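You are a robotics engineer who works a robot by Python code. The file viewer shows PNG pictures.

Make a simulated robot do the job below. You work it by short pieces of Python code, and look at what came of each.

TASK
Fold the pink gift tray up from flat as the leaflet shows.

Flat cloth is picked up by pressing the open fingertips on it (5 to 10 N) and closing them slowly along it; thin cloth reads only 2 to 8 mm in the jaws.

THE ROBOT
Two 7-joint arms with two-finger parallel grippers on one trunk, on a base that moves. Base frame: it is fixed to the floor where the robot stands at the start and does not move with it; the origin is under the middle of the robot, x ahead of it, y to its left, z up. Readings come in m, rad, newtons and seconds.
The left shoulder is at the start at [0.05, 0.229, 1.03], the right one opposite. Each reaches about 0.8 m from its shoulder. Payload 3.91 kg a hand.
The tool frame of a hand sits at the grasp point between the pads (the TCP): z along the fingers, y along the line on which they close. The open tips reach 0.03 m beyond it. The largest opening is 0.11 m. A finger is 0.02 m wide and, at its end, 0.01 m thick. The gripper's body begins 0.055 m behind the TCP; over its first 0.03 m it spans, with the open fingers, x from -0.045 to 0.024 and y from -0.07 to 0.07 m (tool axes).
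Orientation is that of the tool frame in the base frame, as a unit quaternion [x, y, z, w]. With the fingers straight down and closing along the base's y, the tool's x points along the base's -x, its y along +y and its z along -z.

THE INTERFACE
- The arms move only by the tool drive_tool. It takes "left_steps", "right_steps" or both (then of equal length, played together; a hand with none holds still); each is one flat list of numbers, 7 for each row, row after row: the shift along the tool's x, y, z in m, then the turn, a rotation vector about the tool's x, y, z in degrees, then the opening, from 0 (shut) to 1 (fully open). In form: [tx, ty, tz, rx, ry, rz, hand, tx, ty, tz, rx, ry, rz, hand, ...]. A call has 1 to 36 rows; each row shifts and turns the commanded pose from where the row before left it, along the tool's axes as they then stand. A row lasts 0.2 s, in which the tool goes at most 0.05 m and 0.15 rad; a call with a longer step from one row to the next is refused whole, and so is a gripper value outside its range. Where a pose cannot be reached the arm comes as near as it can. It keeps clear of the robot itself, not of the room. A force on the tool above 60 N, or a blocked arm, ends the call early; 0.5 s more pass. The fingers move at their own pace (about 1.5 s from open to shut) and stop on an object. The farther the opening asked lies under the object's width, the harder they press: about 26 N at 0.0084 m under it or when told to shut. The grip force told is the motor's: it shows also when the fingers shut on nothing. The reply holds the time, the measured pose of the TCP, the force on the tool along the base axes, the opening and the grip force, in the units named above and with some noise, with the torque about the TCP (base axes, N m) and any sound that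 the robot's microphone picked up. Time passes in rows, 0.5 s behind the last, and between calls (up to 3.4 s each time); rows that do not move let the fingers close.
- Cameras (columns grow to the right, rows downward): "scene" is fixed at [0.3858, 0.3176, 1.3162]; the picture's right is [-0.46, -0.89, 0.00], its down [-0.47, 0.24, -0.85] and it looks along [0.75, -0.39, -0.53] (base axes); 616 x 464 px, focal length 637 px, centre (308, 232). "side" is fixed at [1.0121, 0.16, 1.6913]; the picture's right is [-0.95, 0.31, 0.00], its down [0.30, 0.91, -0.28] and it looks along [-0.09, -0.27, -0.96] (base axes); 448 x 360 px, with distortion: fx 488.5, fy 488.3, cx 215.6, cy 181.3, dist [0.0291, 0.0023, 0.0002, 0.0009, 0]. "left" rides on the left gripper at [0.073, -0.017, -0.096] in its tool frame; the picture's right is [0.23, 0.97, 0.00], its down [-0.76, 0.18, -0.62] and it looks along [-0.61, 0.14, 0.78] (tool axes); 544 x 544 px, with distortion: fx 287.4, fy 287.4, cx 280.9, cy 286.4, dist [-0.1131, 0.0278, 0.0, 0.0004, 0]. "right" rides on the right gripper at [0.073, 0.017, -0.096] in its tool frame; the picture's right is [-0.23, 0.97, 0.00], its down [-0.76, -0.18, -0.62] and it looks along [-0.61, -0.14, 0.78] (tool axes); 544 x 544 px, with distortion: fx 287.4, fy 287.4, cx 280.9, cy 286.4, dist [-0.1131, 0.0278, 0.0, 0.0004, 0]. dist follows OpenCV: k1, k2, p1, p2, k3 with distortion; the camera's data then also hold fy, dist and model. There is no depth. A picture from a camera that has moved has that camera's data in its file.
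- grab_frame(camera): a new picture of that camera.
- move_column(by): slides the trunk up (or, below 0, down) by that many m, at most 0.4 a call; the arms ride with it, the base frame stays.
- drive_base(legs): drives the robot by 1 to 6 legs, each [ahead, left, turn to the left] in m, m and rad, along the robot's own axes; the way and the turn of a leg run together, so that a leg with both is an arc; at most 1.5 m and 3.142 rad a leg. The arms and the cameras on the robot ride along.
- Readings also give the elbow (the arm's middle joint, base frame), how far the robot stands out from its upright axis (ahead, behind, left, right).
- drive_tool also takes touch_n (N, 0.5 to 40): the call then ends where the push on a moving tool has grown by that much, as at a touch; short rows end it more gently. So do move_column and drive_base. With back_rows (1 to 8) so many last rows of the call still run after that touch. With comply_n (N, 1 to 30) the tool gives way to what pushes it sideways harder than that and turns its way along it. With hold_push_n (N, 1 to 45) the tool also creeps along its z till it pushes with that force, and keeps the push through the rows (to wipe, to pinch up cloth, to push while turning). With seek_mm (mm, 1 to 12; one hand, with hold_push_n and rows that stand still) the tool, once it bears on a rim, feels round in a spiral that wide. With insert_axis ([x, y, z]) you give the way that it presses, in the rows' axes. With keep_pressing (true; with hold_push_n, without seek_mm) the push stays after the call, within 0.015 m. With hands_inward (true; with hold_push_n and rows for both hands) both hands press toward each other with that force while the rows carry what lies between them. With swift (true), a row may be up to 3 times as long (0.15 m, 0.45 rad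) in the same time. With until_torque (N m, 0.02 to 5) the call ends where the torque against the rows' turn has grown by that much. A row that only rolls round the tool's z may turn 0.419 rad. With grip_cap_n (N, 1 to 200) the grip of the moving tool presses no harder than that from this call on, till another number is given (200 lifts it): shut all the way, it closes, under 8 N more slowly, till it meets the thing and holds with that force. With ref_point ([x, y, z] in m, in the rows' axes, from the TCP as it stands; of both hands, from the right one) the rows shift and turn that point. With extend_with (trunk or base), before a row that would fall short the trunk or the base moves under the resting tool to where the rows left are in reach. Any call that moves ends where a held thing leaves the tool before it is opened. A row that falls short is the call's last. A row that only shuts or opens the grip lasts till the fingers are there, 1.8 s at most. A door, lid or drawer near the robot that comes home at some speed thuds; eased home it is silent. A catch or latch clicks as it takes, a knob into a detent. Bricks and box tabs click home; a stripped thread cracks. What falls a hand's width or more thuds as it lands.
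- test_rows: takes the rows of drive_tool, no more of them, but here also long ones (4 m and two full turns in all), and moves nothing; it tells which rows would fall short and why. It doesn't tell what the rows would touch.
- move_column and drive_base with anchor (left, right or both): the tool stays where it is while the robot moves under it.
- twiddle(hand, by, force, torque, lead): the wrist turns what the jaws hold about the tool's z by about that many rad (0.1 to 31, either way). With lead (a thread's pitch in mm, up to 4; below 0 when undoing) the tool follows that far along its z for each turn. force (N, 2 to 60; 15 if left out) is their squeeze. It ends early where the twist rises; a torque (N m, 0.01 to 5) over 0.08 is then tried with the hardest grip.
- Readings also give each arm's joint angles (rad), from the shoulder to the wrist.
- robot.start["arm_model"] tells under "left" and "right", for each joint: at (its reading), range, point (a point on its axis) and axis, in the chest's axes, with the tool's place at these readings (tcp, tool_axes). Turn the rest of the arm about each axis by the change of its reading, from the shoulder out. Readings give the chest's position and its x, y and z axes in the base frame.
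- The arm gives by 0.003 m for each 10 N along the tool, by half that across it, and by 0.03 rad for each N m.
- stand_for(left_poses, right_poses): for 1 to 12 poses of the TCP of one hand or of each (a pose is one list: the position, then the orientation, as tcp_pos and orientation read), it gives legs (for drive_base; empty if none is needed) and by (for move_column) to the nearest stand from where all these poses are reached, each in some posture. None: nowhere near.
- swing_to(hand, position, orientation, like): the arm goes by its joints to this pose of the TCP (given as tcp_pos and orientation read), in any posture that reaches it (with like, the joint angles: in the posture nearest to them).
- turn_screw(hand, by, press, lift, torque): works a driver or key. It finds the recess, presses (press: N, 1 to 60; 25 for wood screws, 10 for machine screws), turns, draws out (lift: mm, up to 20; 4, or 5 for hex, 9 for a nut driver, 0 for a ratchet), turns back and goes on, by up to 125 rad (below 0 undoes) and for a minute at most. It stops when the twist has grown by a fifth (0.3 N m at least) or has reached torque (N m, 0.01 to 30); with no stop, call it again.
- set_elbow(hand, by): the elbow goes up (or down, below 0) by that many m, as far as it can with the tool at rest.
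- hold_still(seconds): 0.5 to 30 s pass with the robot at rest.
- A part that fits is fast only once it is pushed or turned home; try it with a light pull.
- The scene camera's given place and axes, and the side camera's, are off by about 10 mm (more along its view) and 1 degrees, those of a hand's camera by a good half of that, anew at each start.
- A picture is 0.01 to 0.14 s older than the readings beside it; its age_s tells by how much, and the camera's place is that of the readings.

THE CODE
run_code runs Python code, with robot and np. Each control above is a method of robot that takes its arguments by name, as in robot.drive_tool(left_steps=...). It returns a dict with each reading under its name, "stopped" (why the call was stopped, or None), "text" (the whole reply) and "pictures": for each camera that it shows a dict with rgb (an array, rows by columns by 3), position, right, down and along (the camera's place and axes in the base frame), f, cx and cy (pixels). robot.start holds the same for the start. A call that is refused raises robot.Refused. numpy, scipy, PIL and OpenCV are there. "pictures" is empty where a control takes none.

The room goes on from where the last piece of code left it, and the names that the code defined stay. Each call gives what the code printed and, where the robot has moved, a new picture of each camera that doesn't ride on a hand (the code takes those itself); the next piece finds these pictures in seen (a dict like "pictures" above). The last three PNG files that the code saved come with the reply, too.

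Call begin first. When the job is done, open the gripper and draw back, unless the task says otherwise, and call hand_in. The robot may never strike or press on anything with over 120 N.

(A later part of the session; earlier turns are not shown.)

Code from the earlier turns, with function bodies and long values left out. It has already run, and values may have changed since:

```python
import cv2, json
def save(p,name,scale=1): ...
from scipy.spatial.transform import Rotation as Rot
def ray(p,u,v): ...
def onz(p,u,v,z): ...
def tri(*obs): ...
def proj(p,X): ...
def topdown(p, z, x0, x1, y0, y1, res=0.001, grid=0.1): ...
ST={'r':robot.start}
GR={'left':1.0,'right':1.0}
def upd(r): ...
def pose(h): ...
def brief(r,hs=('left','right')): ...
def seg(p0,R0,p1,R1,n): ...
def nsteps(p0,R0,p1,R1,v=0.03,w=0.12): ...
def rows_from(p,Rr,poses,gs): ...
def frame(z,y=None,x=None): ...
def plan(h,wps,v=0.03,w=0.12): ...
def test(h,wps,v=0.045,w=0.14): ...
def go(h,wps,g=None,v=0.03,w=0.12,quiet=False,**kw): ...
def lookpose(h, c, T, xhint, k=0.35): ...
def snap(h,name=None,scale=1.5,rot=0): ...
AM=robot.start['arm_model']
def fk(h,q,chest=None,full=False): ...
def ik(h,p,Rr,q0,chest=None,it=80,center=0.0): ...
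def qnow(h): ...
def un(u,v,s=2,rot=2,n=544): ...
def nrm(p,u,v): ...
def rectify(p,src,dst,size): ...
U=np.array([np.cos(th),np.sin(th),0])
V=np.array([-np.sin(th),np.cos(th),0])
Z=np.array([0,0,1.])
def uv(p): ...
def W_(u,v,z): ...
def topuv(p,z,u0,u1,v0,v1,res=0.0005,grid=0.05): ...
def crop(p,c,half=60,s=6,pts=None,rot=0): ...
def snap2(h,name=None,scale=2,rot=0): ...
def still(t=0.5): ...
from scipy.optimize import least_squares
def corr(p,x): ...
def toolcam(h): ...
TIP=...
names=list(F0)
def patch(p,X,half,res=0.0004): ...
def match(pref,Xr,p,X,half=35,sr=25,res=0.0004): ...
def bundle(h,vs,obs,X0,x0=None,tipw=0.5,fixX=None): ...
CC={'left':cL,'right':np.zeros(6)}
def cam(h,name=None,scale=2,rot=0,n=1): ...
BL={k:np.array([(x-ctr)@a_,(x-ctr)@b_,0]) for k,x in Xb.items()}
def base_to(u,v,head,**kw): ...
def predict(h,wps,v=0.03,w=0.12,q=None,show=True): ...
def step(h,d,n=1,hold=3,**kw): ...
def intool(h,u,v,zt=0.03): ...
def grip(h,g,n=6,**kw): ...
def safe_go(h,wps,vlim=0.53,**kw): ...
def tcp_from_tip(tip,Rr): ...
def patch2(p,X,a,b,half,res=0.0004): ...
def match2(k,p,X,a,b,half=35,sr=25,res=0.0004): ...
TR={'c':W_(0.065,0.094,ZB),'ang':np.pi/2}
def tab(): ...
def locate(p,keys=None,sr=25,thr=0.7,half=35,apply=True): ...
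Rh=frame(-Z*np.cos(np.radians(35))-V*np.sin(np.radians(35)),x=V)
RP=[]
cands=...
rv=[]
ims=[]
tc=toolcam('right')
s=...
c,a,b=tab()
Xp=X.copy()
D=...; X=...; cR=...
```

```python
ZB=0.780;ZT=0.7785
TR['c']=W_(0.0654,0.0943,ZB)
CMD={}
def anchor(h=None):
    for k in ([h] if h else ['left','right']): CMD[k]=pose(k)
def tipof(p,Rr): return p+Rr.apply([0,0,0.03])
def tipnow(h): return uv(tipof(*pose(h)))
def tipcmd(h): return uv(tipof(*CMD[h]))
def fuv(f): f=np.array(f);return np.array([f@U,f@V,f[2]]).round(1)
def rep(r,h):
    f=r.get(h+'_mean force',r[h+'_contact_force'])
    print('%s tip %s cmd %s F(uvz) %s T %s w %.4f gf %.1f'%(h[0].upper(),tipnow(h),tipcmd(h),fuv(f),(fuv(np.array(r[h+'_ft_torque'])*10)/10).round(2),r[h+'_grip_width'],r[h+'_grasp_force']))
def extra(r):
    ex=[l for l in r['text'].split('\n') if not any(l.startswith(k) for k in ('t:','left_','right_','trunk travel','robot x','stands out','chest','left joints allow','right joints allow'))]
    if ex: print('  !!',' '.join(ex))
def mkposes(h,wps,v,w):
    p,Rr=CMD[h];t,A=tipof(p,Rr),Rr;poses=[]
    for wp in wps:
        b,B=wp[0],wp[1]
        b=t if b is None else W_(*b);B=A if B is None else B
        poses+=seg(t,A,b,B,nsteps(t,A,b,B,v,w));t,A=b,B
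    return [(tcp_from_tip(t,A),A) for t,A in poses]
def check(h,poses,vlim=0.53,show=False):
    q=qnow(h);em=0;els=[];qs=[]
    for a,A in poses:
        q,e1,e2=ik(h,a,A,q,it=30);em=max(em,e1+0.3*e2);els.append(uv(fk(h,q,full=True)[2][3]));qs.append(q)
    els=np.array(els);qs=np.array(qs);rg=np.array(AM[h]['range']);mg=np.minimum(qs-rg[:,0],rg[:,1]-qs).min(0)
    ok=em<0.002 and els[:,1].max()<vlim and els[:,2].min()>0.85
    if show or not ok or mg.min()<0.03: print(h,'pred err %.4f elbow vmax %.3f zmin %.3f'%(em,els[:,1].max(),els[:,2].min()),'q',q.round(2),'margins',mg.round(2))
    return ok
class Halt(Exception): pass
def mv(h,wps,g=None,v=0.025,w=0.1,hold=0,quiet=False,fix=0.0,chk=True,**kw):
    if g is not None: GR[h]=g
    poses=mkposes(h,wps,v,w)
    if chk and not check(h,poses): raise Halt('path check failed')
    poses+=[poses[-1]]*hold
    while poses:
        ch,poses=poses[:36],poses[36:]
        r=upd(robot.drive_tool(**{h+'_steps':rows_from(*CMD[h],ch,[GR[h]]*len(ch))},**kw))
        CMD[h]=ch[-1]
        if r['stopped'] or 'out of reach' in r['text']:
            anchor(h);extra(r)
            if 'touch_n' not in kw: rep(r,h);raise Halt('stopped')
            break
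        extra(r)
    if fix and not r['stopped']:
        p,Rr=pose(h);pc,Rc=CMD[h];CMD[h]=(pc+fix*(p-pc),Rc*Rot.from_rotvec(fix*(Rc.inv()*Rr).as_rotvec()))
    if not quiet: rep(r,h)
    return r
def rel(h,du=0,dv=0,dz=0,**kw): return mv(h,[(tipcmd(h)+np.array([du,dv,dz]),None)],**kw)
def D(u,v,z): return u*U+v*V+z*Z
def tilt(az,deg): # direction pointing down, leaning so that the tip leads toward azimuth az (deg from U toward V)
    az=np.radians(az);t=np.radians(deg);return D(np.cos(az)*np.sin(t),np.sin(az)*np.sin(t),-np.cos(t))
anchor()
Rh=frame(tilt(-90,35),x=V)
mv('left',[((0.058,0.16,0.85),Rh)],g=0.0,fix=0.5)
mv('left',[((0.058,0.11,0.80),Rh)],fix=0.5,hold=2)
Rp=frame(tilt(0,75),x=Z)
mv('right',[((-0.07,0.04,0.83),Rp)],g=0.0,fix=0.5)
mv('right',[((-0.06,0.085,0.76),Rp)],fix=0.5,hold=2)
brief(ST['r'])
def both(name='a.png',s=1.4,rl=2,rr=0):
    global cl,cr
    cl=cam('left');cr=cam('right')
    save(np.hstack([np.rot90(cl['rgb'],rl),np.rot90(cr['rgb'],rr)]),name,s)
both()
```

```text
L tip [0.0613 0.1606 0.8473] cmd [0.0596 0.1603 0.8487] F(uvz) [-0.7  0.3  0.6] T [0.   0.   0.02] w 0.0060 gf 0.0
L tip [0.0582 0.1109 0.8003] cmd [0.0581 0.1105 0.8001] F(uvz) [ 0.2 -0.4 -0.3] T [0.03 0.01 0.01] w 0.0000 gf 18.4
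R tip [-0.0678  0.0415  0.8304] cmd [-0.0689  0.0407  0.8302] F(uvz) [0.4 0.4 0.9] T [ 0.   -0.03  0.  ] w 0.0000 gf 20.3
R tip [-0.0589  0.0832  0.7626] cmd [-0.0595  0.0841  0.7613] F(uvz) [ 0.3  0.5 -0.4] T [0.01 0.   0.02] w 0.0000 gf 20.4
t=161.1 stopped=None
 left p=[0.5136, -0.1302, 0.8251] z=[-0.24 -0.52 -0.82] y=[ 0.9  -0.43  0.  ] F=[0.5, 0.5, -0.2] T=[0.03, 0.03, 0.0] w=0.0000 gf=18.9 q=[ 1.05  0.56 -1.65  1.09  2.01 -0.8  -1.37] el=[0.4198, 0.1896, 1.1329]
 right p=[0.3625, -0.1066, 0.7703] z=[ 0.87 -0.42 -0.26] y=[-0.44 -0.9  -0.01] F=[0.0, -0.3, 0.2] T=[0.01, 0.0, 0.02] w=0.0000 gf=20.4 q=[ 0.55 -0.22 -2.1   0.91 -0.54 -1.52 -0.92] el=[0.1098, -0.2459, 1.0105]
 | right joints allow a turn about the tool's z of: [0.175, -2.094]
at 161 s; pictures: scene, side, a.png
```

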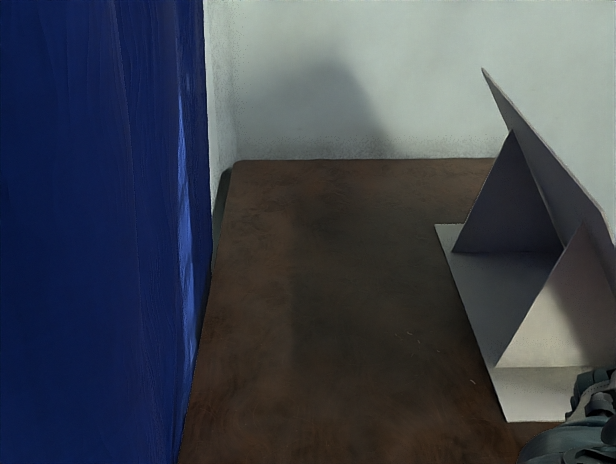

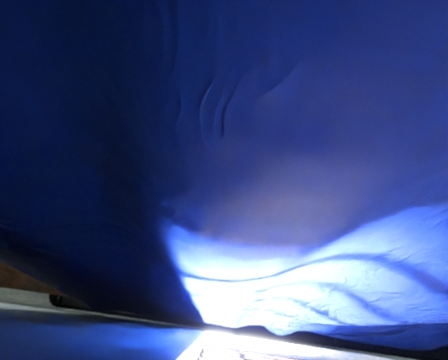

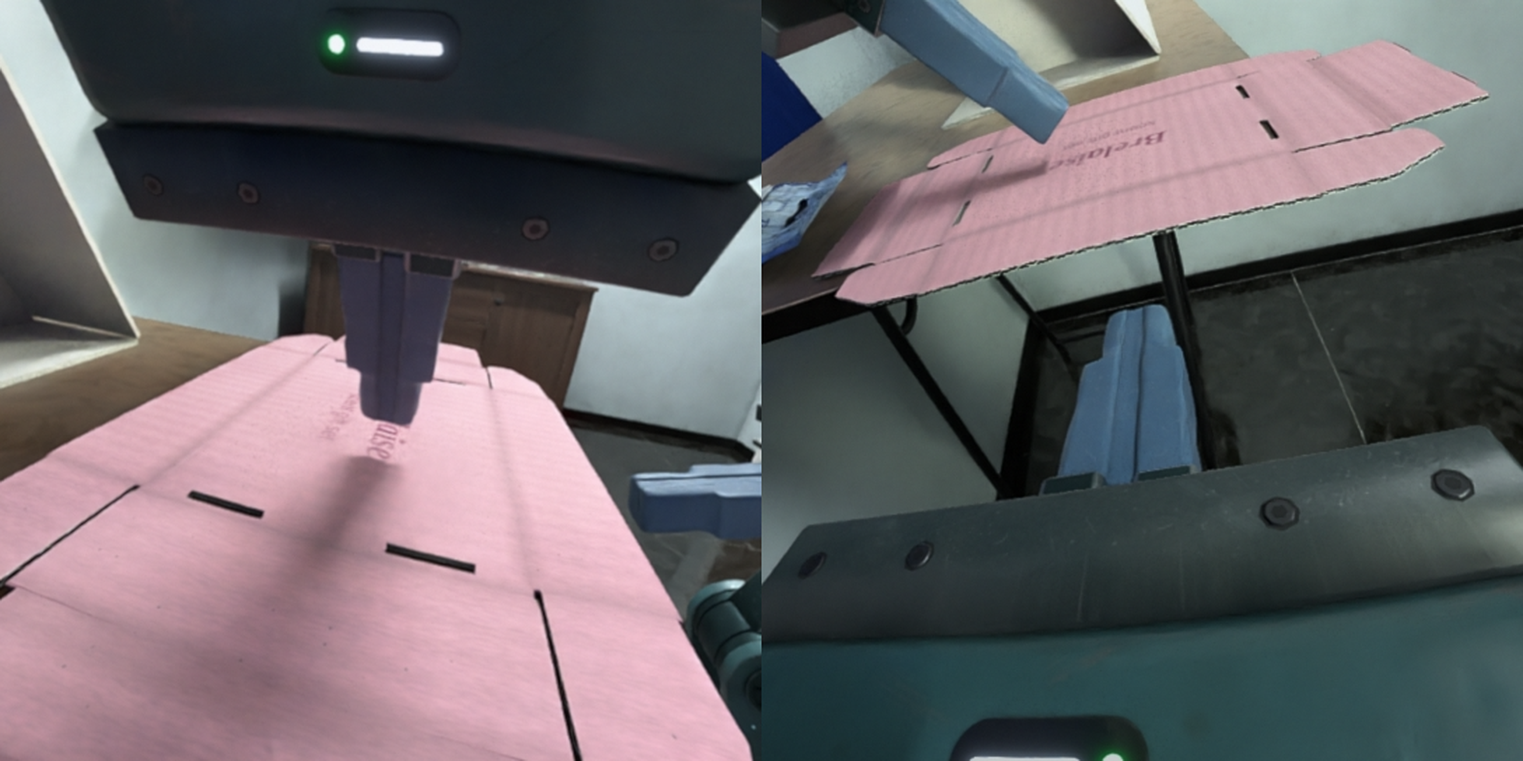

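```python
def press(h,F=10,maxd=0.03):
    r=rel(h,dz=-maxd,v=0.0015,touch_n=3,quiet=True)
    for i in range(6):
        r=rel(h,hold=3,quiet=True);f=r[h+'_mean force'][2]
        if abs(f-F)<1.5:break
        r=rel(h,dz=-np.clip((F-f)/4500,-0.002,0.002),quiet=True,v=0.001)
    rep(r,h);return r
press('left',12)
UC=0.0075
def wallpt(s,z,v=0.085): return (UC+s,v,ZB+z)
mv('right',[(wallpt(-0.022,-0.019),None)],v=0.008,hold=3)
for s_,z_ in ((-0.022,-0.008),(-0.022,0.0),(-0.019,0.010)):
    r=mv('right',[(wallpt(s_,z_),None)],v=0.003,hold=4);rep(r,'left')
both()
```

```text
!! stopped in row 10 (left hand): the force on the tool changed by as much as was asked; the commanded pose now lies on the row's line, as far along as the tool got
L tip [0.0572 0.1103 0.7868] cmd [0.0578 0.1117 0.7825] F(uvz) [-3.1  2.6 12.7] T [-0.04  0.11 -0.06] w 0.0000 gf 18.6
R tip [-0.0142  0.086   0.7625] cmd [-0.0145  0.085   0.761 ] F(uvz) [-0.   0.3 -0.2] T [-0.04  0.04  0.01] w 0.0000 gf 20.5
R tip [-0.0151  0.0839  0.7738] cmd [-0.0145  0.085   0.772 ] F(uvz) [ 0.5  0.8 -2. ] T [-0.01  0.05 -0.03] w 0.0000 gf 20.4
L tip [0.0573 0.1102 0.7868] cmd [0.0578 0.1117 0.7825] F(uvz) [-3.2  2.6 12.3] T [-0.04  0.07 -0.03] w 0.0000 gf 19.0
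R tip [-0.0146  0.0858  0.7808] cmd [-0.0145  0.085   0.78  ] F(uvz) [-1.8 -0.3 -4. ] T [-0.03  0.12  0.  ] w 0.0000 gf 20.5
L tip [0.0581 0.1096 0.7865] cmd [0.0578 0.1117 0.7825] F(uvz) [-0.4  0.  10.9] T [-0.09  0.05  0.03] w 0.0000 gf 18.3
R tip [-0.0118  0.0844  0.793 ] cmd [-0.0115  0.085   0.79  ] F(uvz) [-2.6 -0.3 -2.1] T [0.01 0.06 0.01] w 0.0000 gf 20.2
L tip [0.0582 0.1096 0.7865] cmd [0.0578 0.1117 0.7825] F(uvz) [ 0.   0.1 10.9] T [-0.09 -0.03 -0.02] w 0.0000 gf 18.7
at 178 s; pictures: scene, side, a.png
```

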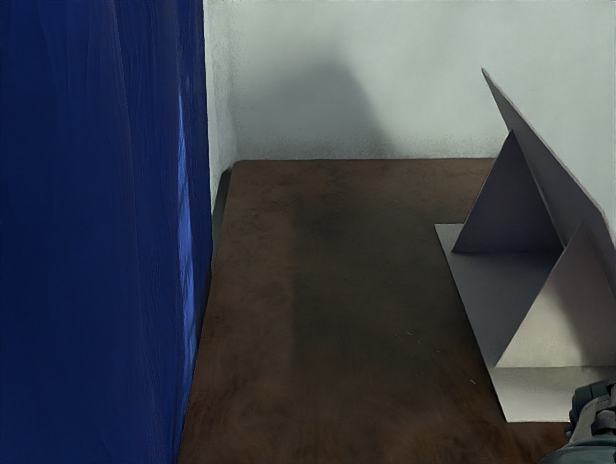

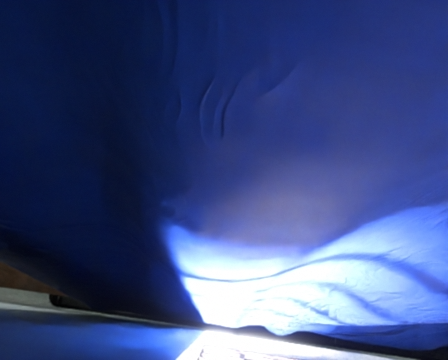

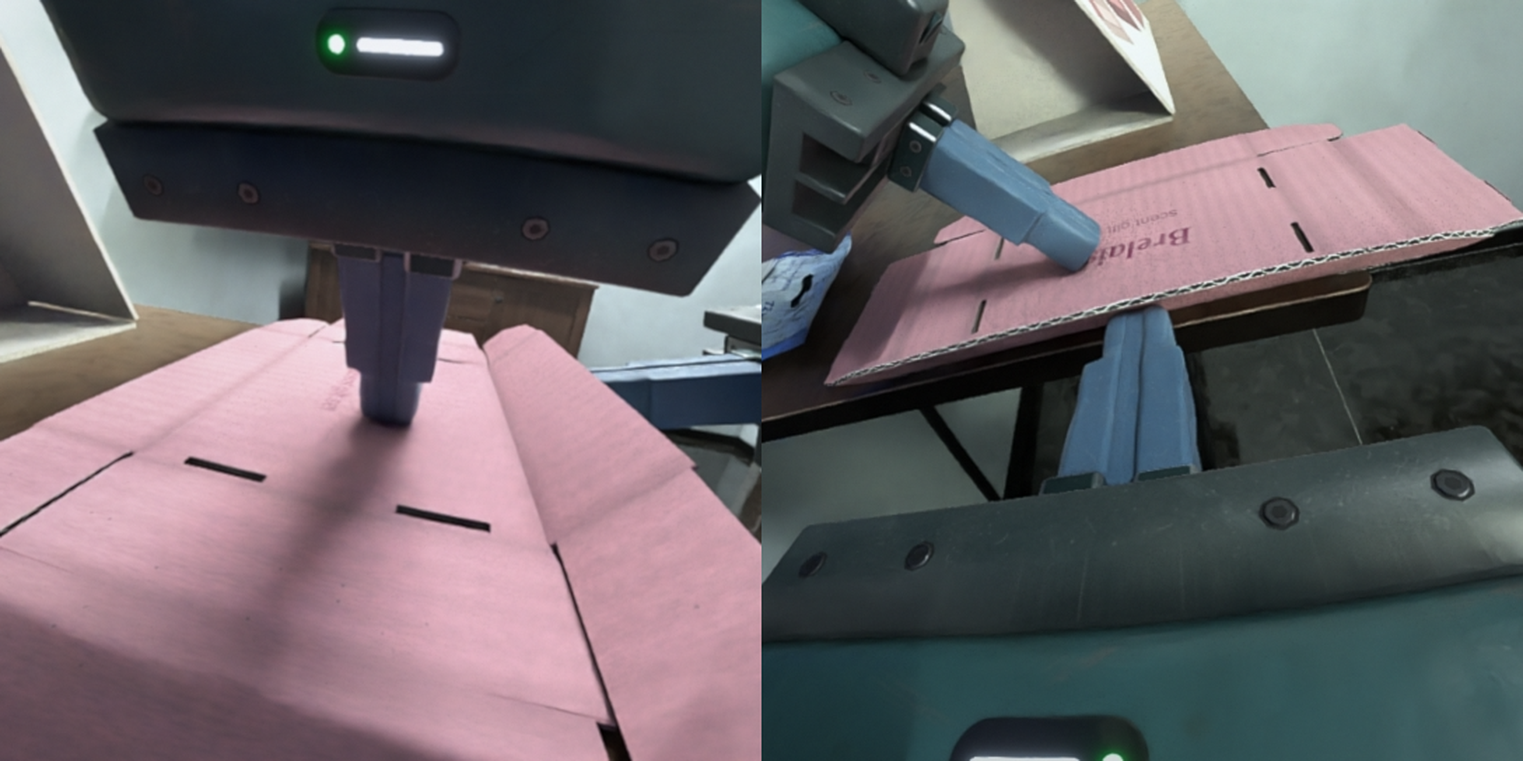

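```python
HA,HB,HW=0.080,0.0578,0.037
def model(ang):
    # ang: wP,wM side walls (b+,b-); e{F,N}{P,M} ears; F,N end walls; fF,fN roll-over flaps (0..180)
    c,a,b=tab();g=lambda k:np.radians(ang.get(k,0));out={}
    out['base']=[c+sa*HA*a+sb*HB*b for sa,sb in((1,1),(1,-1),(-1,-1),(-1,1))]
    for sb,nb in((1,'P'),(-1,'M')):
        t=g('w'+nb);d=sb*b*np.cos(t)+Z*np.sin(t);n=-sb*b*np.sin(t)+Z*np.cos(t);o=c+sb*HB*b
        out['w'+nb]=[o+HA*a,o+HA*a+HW*d,o-HA*a+HW*d,o-HA*a]
        for sa,na in((1,'F'),(-1,'N')):
            e=g('e'+na+nb);x=sa*a*np.cos(e)+n*np.sin(e);oo=o+sa*HA*a
            out['e'+na+nb]=[oo+l*x+hh*d for l,hh in((0,0.001),(0.046,0.001),(0.0515,0.006),(0.0515,0.0195),(0.0255,0.0335),(0,0.0355))]
    for sa,na in((1,'F'),(-1,'N')):
        t=g(na);f=g('f'+na);o=c+sa*HA*a;dd=lambda t:sa*a*np.cos(t)+Z*np.sin(t)
        o1=o+0.036*dd(t);o2=o1+0.006*dd(t+f/2);o3=o2+0.039*dd(t+f)
        out[na]=[o+0.0568*b,o1+0.0568*b,o1-0.0568*b,o-0.0568*b]
        out['f'+na]=[o2+0.0547*b,o3+0.0513*b,o3-0.0513*b,o2-0.0547*b]
    return out
def overlay(p,ang,s=2,rot=0,keys=None,col=(0,255,0)):
    im=cv2.resize(p['rgb'],None,fx=s,fy=s,interpolation=cv2.INTER_CUBIC)
    for k,poly in model(ang).items():
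        if keys and k not in keys: continue
        poly=np.array(poly);P=np.vstack([np.linspace(poly[i],poly[(i+1)%len(poly)],12) for i in range(len(poly))])
        Dp=P-p['position'];ok=(Dp@p['along'])/np.linalg.norm(Dp,axis=1)>0.55
        w=(proj(p,P)+0.5)*s-0.5
        for i in range(len(P)-1):
            if ok[i] and ok[i+1]: cv2.line(im,tuple(int(round(x)) for x in w[i]),tuple(int(round(x)) for x in w[i+1]),col,1,cv2.LINE_AA)
    return np.ascontiguousarray(np.rot90(im,rot))
def show(ang,name='a.png',s=1.5,rl=2,rr=0,new=True,keys=None):
    global cl,cr
    if new: cl=cam('left');cr=cam('right')
    save(np.hstack([overlay(cl,ang,s,rl,keys),overlay(cr,ang,s,rr,keys)]),name)
for s_,z_ in ((-0.012,0.017),(-0.0045,0.020)):
    r=mv('right',[(wallpt(s_,z_),None)],v=0.003,hold=4);rep(r,'left')
show({'wP':90})
r=mv('right',[(wallpt(-0.05,0.02),None)],v=0.006,hold=4)
show({'wP':60},'b.png')
```

```text
R tip [-0.005   0.0852  0.7978] cmd [-0.0045  0.085   0.797 ] F(uvz) [-2.7 -0.1 -2. ] T [-0.03  0.09  0.02] w 0.0000 gf 20.5
L tip [0.0582 0.1096 0.7865] cmd [0.0578 0.1117 0.7825] F(uvz) [ 0.5 -0.1 10.8] T [-0.07  0.    0.  ] w 0.0000 gf 19.1
R tip [0.0032 0.0841 0.8016] cmd [0.003 0.085 0.8  ] F(uvz) [-2.4  1.1 -1.6] T [0.01 0.08 0.05] w 0.0000 gf 20.6
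L tip [0.0582 0.1096 0.7865] cmd [0.0578 0.1117 0.7825] F(uvz) [ 0.5 -0.1 10.6] T [-0.13  0.01  0.02] w 0.0000 gf 18.6
R tip [-0.0432  0.0848  0.8008] cmd [-0.0425  0.085   0.8   ] F(uvz) [0.  0.1 0. ] T [0.02 0.02 0.04] w 0.0000 gf 20.4
at 184 s; pictures: scene, side, a.png, b.png
```

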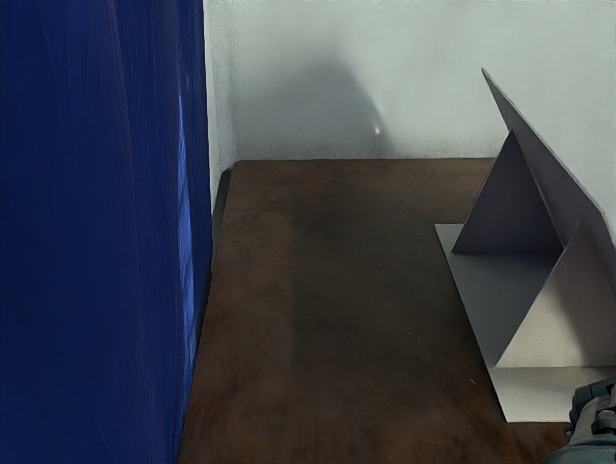

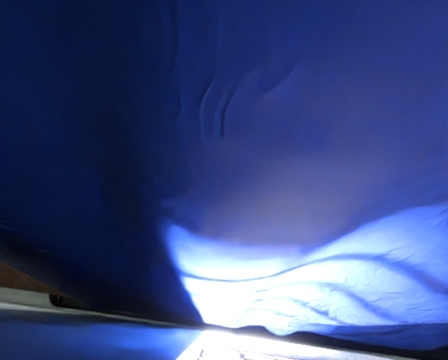

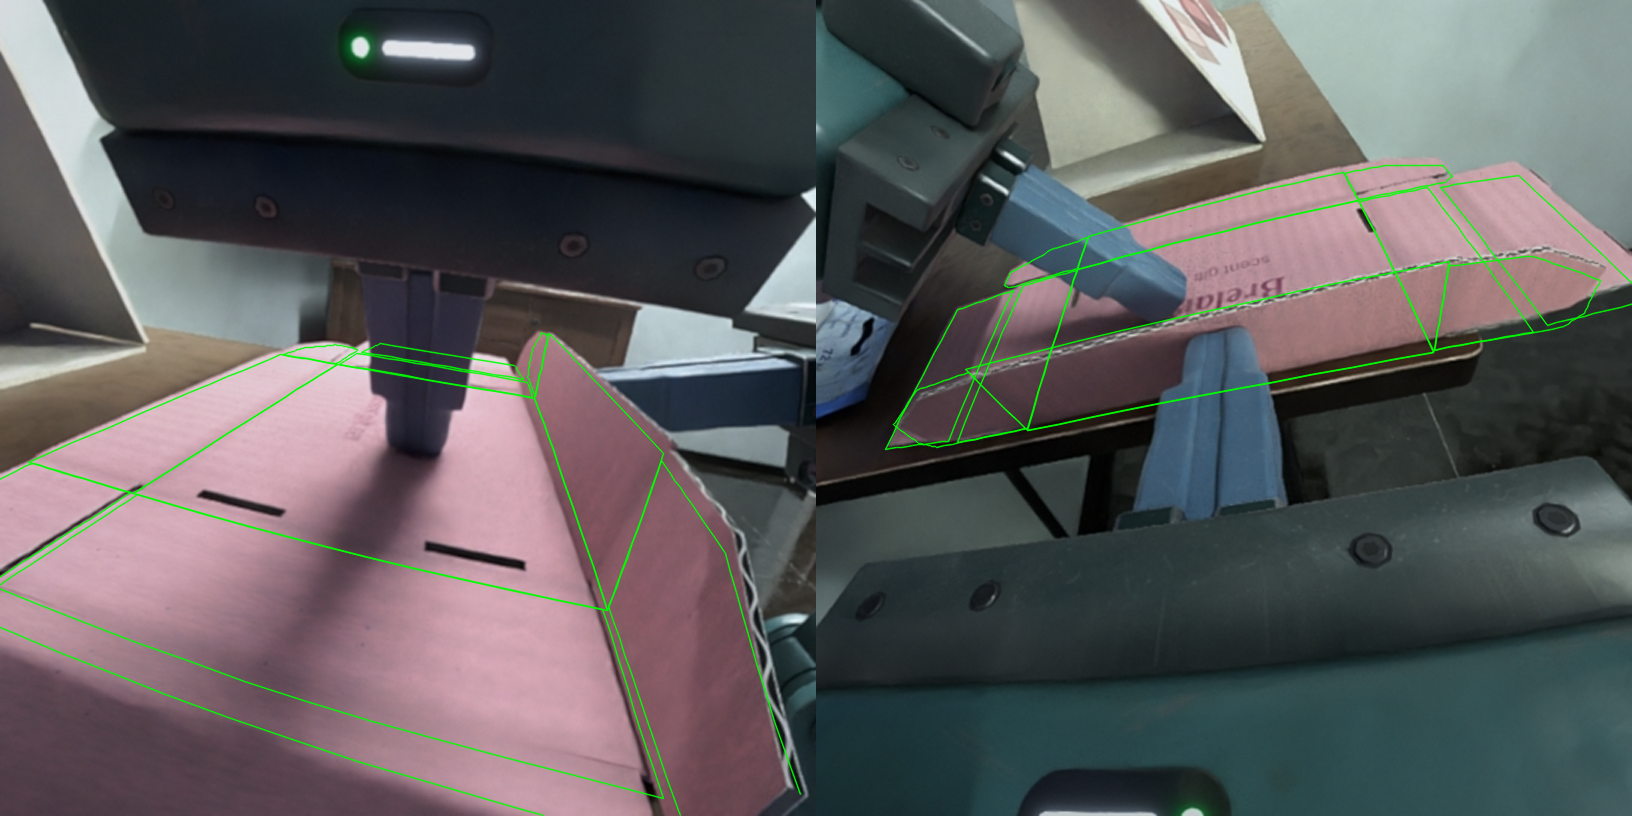

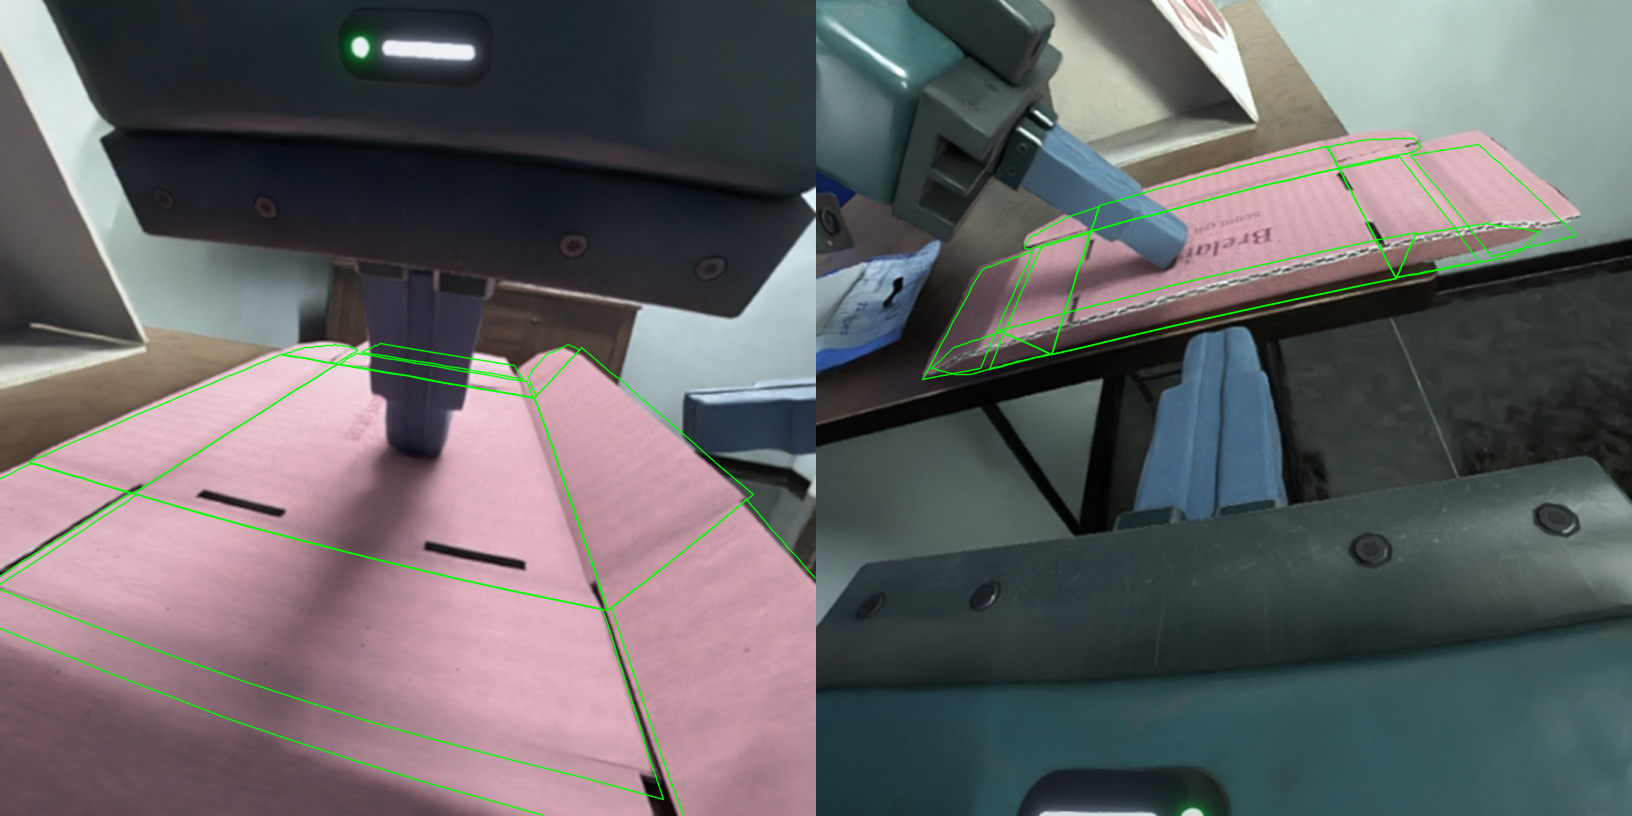

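```python
locate(cr,['s1','s2','txt','cNR','eNR','kNR','nfR','s4','s3'],sr=20,apply=False)
locate(cl,['s3','s4','cFR','cFL'],sr=20,apply=False,thr=0.6)
mv('right',[(wallpt(-0.012,0.02),None)],v=0.008,quiet=True)
for s_,z_ in ((-0.002,0.023),(0.006,0.027),(0.012,0.0275)):
    r=mv('right',[(wallpt(s_,z_),None)],v=0.003,hold=3)
show({'wP':120})
r=mv('right',[(wallpt(-0.04,0.0275),None)],v=0.006,hold=4)
show({'wP':90},'b.png')
```

```text
tray at [0.0723 0.0929] ang 91.06 n 3 res mm {'txt': 0.8, 's4': 1.6, 's3': 1.5}
tray at [0.0683 0.0888] ang 90.81 n 3 res mm {'s3': 0.2, 's4': 0.2, 'cFR': 0.3}
R tip [0.0048 0.0845 0.8046] cmd [0.0055 0.085  0.803 ] F(uvz) [-2.1  1.3 -1.2] T [0.02 0.03 0.07] w 0.0000 gf 20.3
R tip [0.0134 0.0845 0.8075] cmd [0.0135 0.085  0.807 ] F(uvz) [-2.2 -0.1 -1. ] T [-0.01  0.06 -0.01] w 0.0000 gf 20.3
R tip [0.0198 0.0835 0.8096] cmd [0.0195 0.085  0.8075] F(uvz) [-4.3 -0.8 -1.1] T [-0.02  0.11 -0.06] w 0.0000 gf 19.9
R tip [-0.0331  0.0849  0.8086] cmd [-0.0325  0.085   0.8075] F(uvz) [ 0.2 -0.1 -0.3] T [0.01 0.06 0.03] w 0.0000 gf 19.8
at 192 s; pictures: scene, side, a.png, b.png
```

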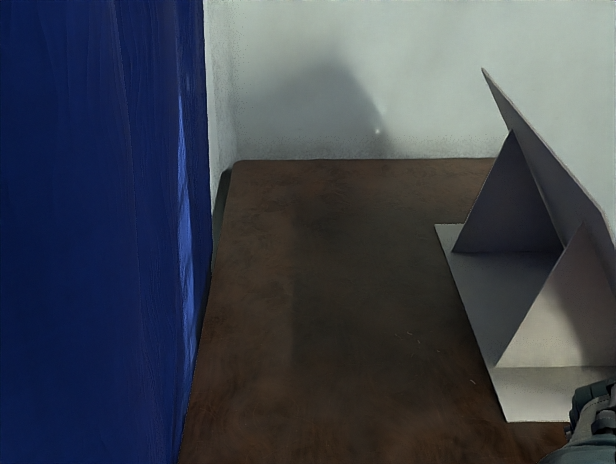

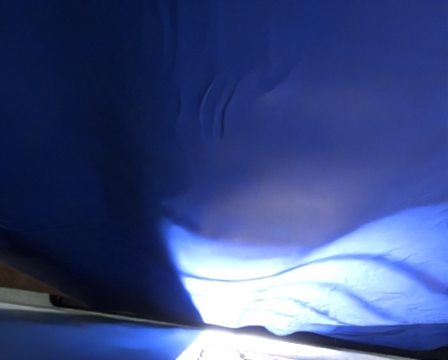

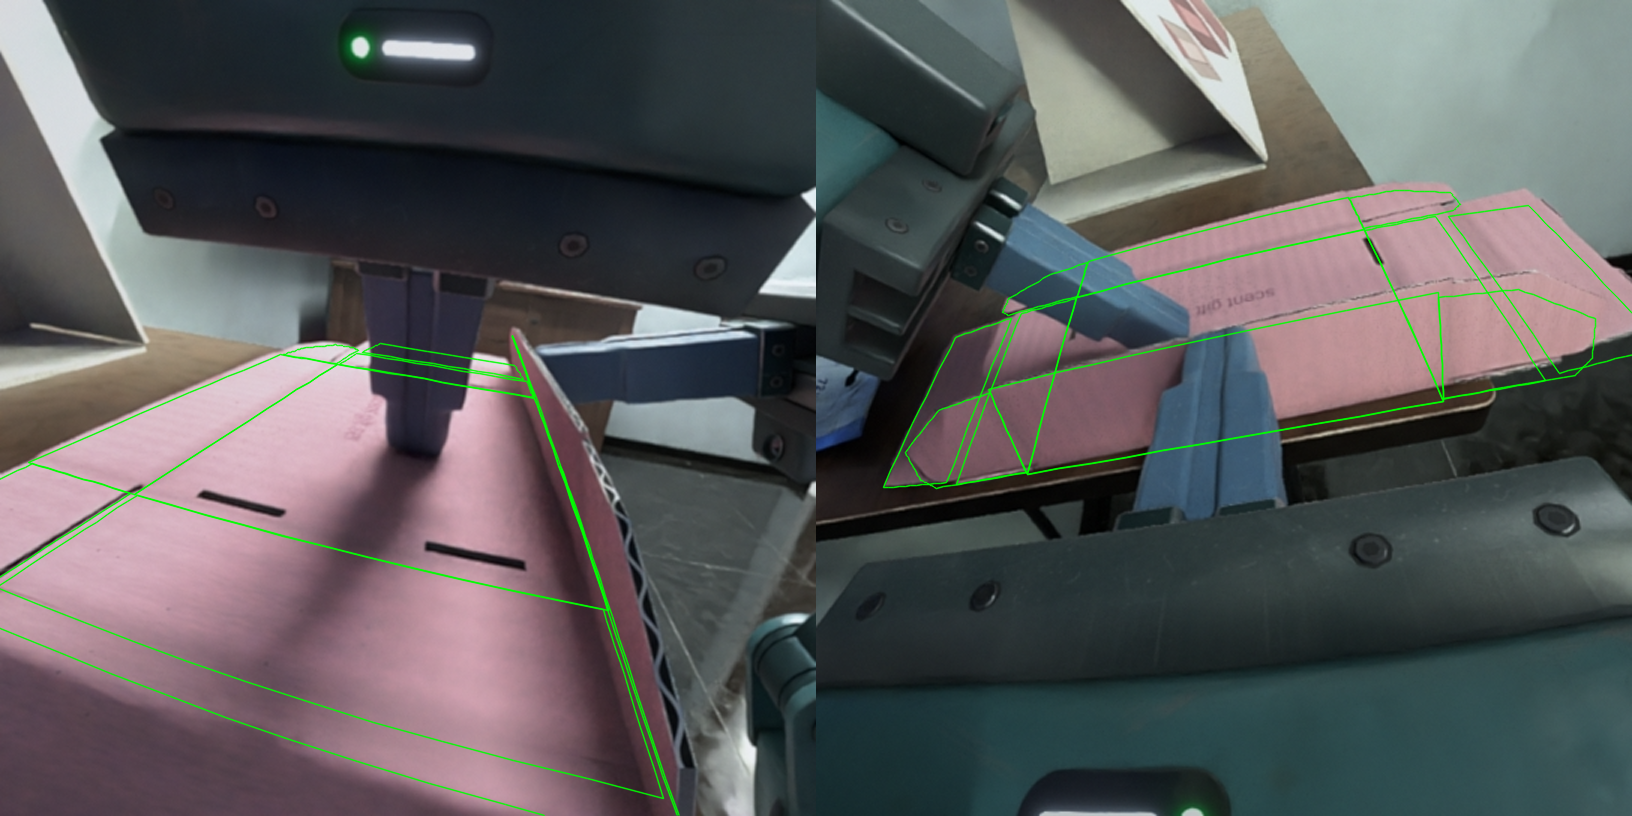

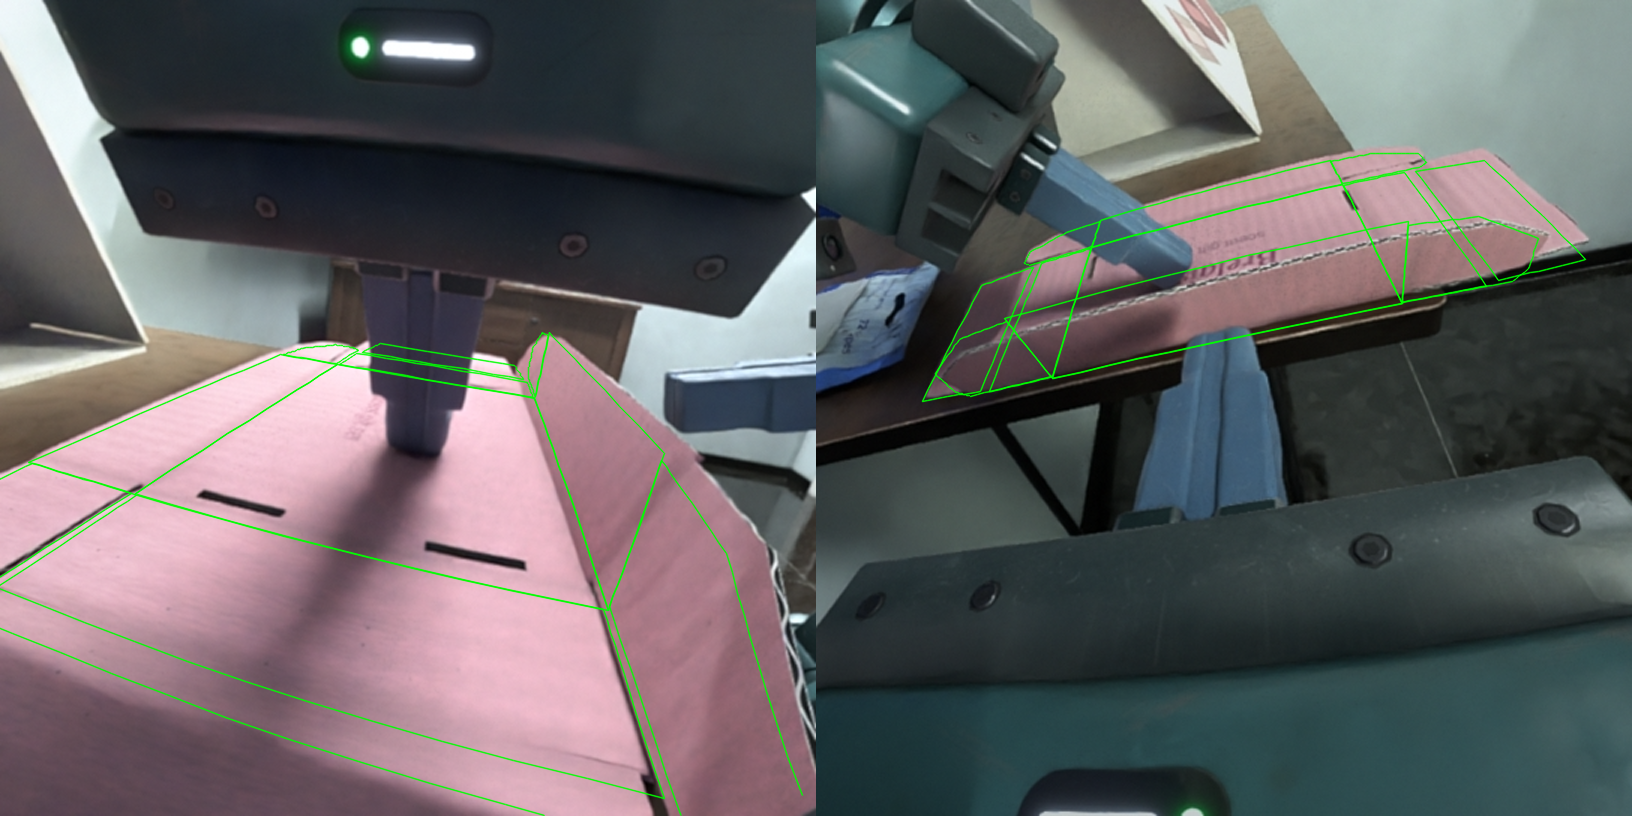

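```python
def onplane(p,u,v,X,n):
    o,d=ray(p,u,v);return o+d*((X-o)@n)/(d@n)
for z in (0.780,0.781,0.782):
    K=onz(cl,*un(590,581,1.5),z);
    for px in ((697,456),(671,443),(741,493)):
        Tp=onplane(cl,*un(*px,1.5),K,V);d=uv(Tp)-uv(K);print(z,uv(K),d,np.linalg.norm(d).round(4),np.degrees(np.arctan2(d[2],-d[0])).round(1))
mv('right',[(wallpt(0.0,0.025),None)],v=0.008,quiet=True)
for s_,z_ in ((0.012,0.0275),(0.0185,0.0255)):
    r=mv('right',[(wallpt(s_,z_),None)],v=0.003,hold=3)
show({'wP':135})
r=mv('right',[(wallpt(-0.04,0.0275),None)],v=0.006,hold=4)
show({'wP':90},'b.png')
```

```text
0.78 [0.0101 0.1661 0.78  ] [-0.0129  0.      0.0346] 0.0369 69.6
0.78 [0.0101 0.1661 0.78  ] [-0.0069  0.      0.0363] 0.0369 79.2
0.78 [0.0101 0.1661 0.78  ] [-0.0243  0.      0.0282] 0.0372 49.2
0.781 [0.0107 0.1674 0.781 ] [-0.0127  0.      0.034 ] 0.0363 69.5
0.781 [0.0107 0.1674 0.781 ] [-0.0069  0.      0.0358] 0.0365 79.1
0.781 [0.0107 0.1674 0.781 ] [-0.024   0.      0.0278] 0.0367 49.2
0.782 [0.0112 0.1688 0.782 ] [-0.0125  0.      0.0335] 0.0358 69.5
0.782 [0.0112 0.1688 0.782 ] [-0.0067  0.      0.0352] 0.0358 79.2
0.782 [0.0112 0.1688 0.782 ] [-0.0235  0.      0.0273] 0.036 49.3
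R tip [0.019  0.085  0.8083] cmd [0.0195 0.085  0.8075] F(uvz) [-2.6  1.  -0.9] T [-0.02  0.04  0.02] w 0.0000 gf 20.2
R tip [0.0234 0.0856 0.8074] cmd [0.026  0.085  0.8055] F(uvz) [-5.3 -0.4  0.3] T [-0.04  0.09  0.  ] w 0.0000 gf 20.8
R tip [-0.0321  0.0847  0.8089] cmd [-0.0325  0.085   0.8075] F(uvz) [ 0.2 -0.   0. ] T [ 0.03 -0.01 -0.01] w 0.0000 gf 20.6
at 200 s; pictures: scene, side, a.png, b.png
```

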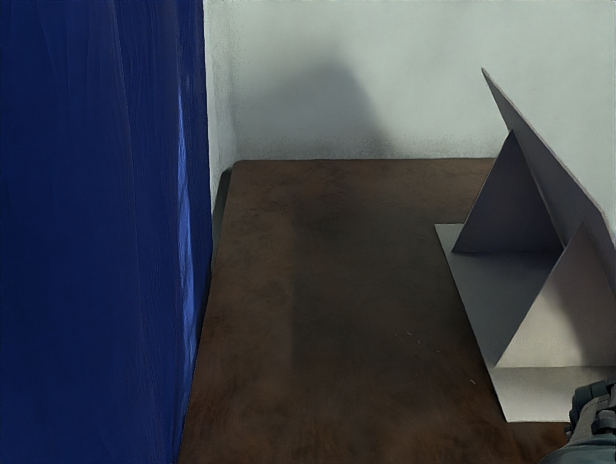

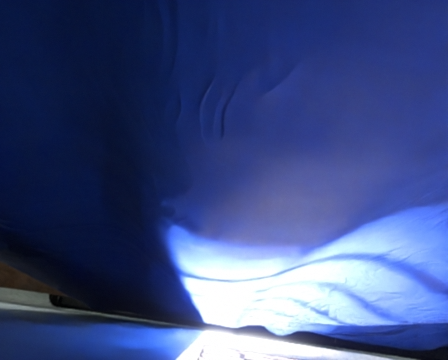

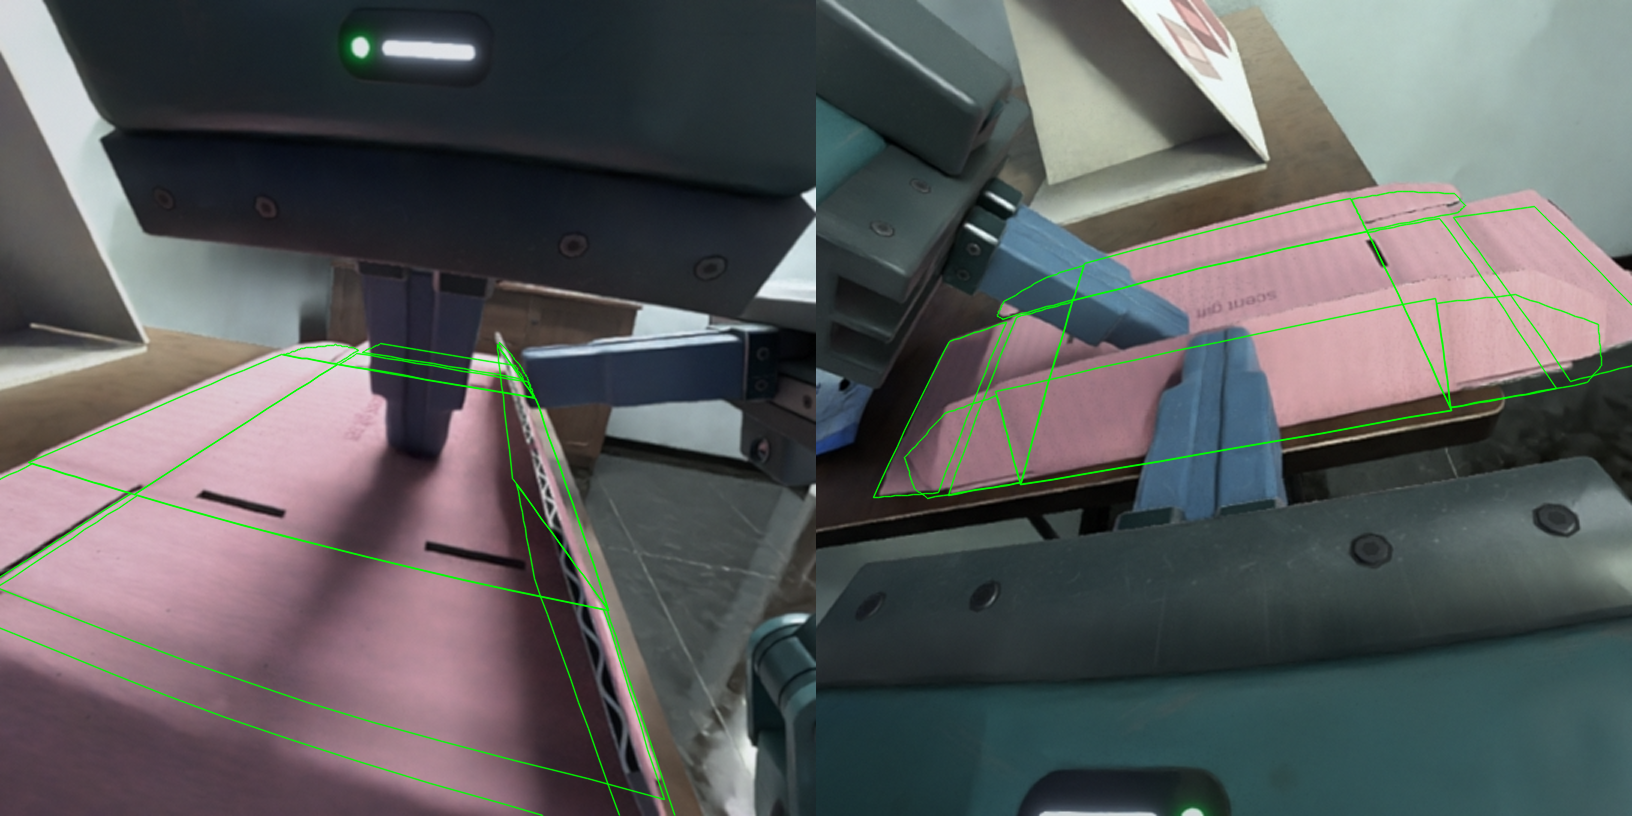

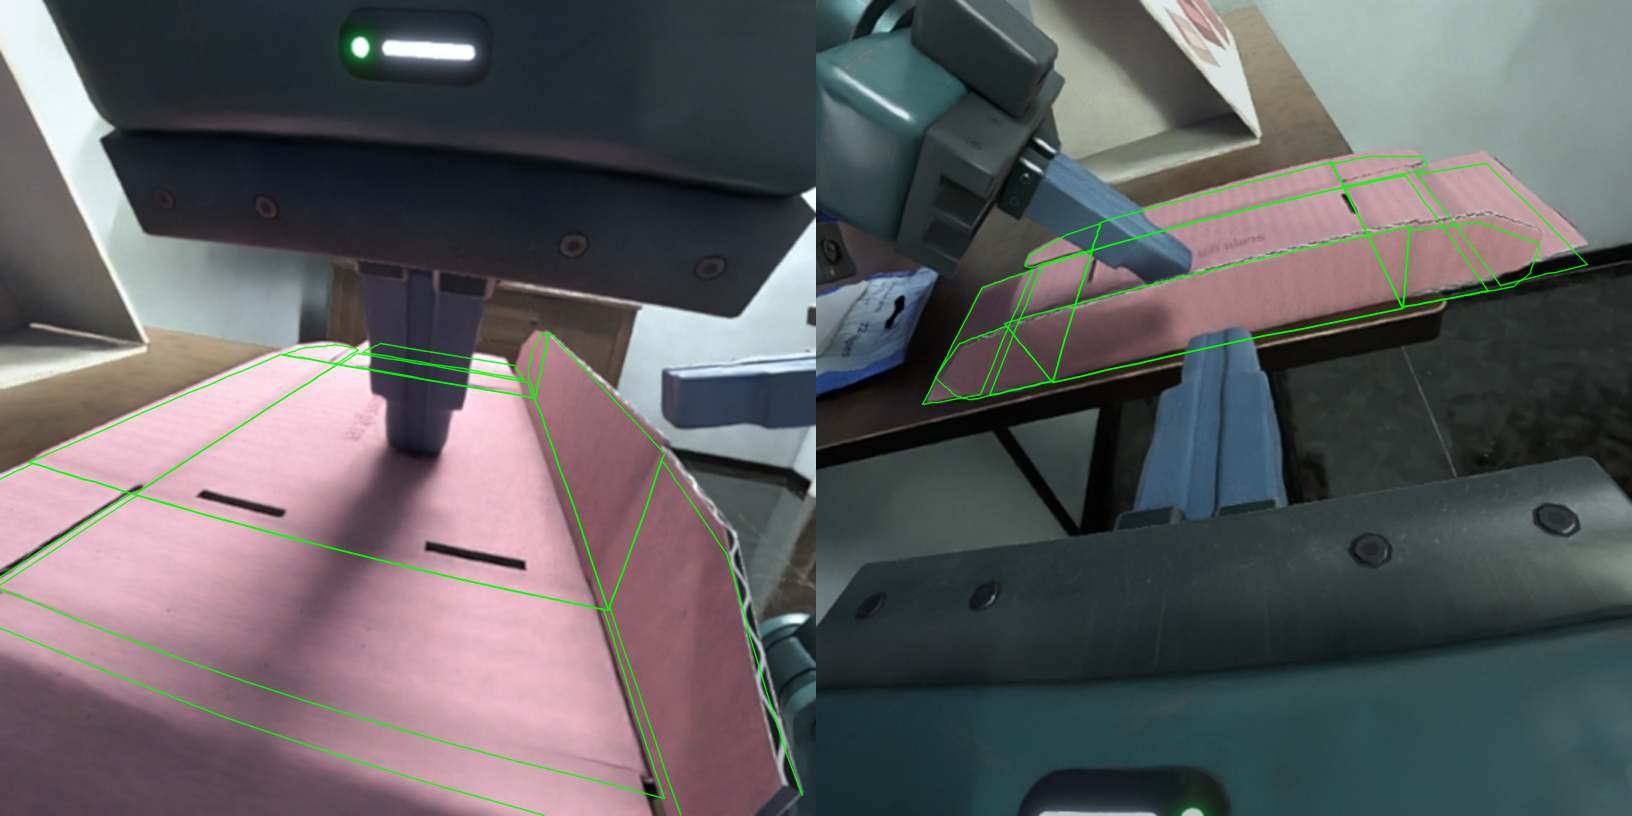

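```python
mv('right',[(wallpt(0.0,0.0275),None)],v=0.008,quiet=True)
for s_,z_ in ((0.012,0.029),(0.0235,0.028)):
    r=mv('right',[(wallpt(s_,z_),None)],v=0.003,hold=3)
r=mv('right',[(wallpt(-0.04,0.028),None)],v=0.006,hold=4)
both('b.png',2)
```

```text
R tip [0.019  0.0844 0.8111] cmd [0.0195 0.085  0.809 ] F(uvz) [-1.1  0.2 -0.6] T [0.01 0.04 0.  ] w 0.0000 gf 20.0
R tip [0.029  0.0836 0.8103] cmd [0.031 0.085 0.808] F(uvz) [-3.9  0.6  0.4] T [ 0.05  0.09 -0.01] w 0.0000 gf 20.2
R tip [-0.0339  0.0838  0.8109] cmd [-0.0325  0.085   0.808 ] F(uvz) [-0.  -0.1 -0.2] T [-0.06 -0.03  0.04] w 0.0000 gf 20.5
at 207 s; pictures: scene, side
```

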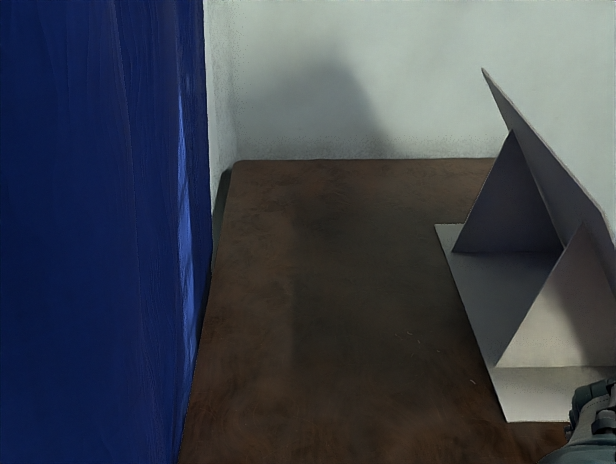

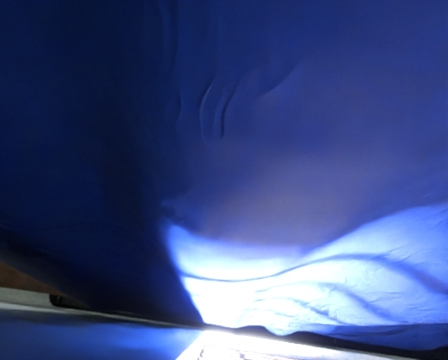

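```python
save(cl,'a.png',1);save(np.ascontiguousarray(np.rot90(cl['rgb'],2)),'a.png',1.5)
```

```text
at 207 s; pictures: a.png
```

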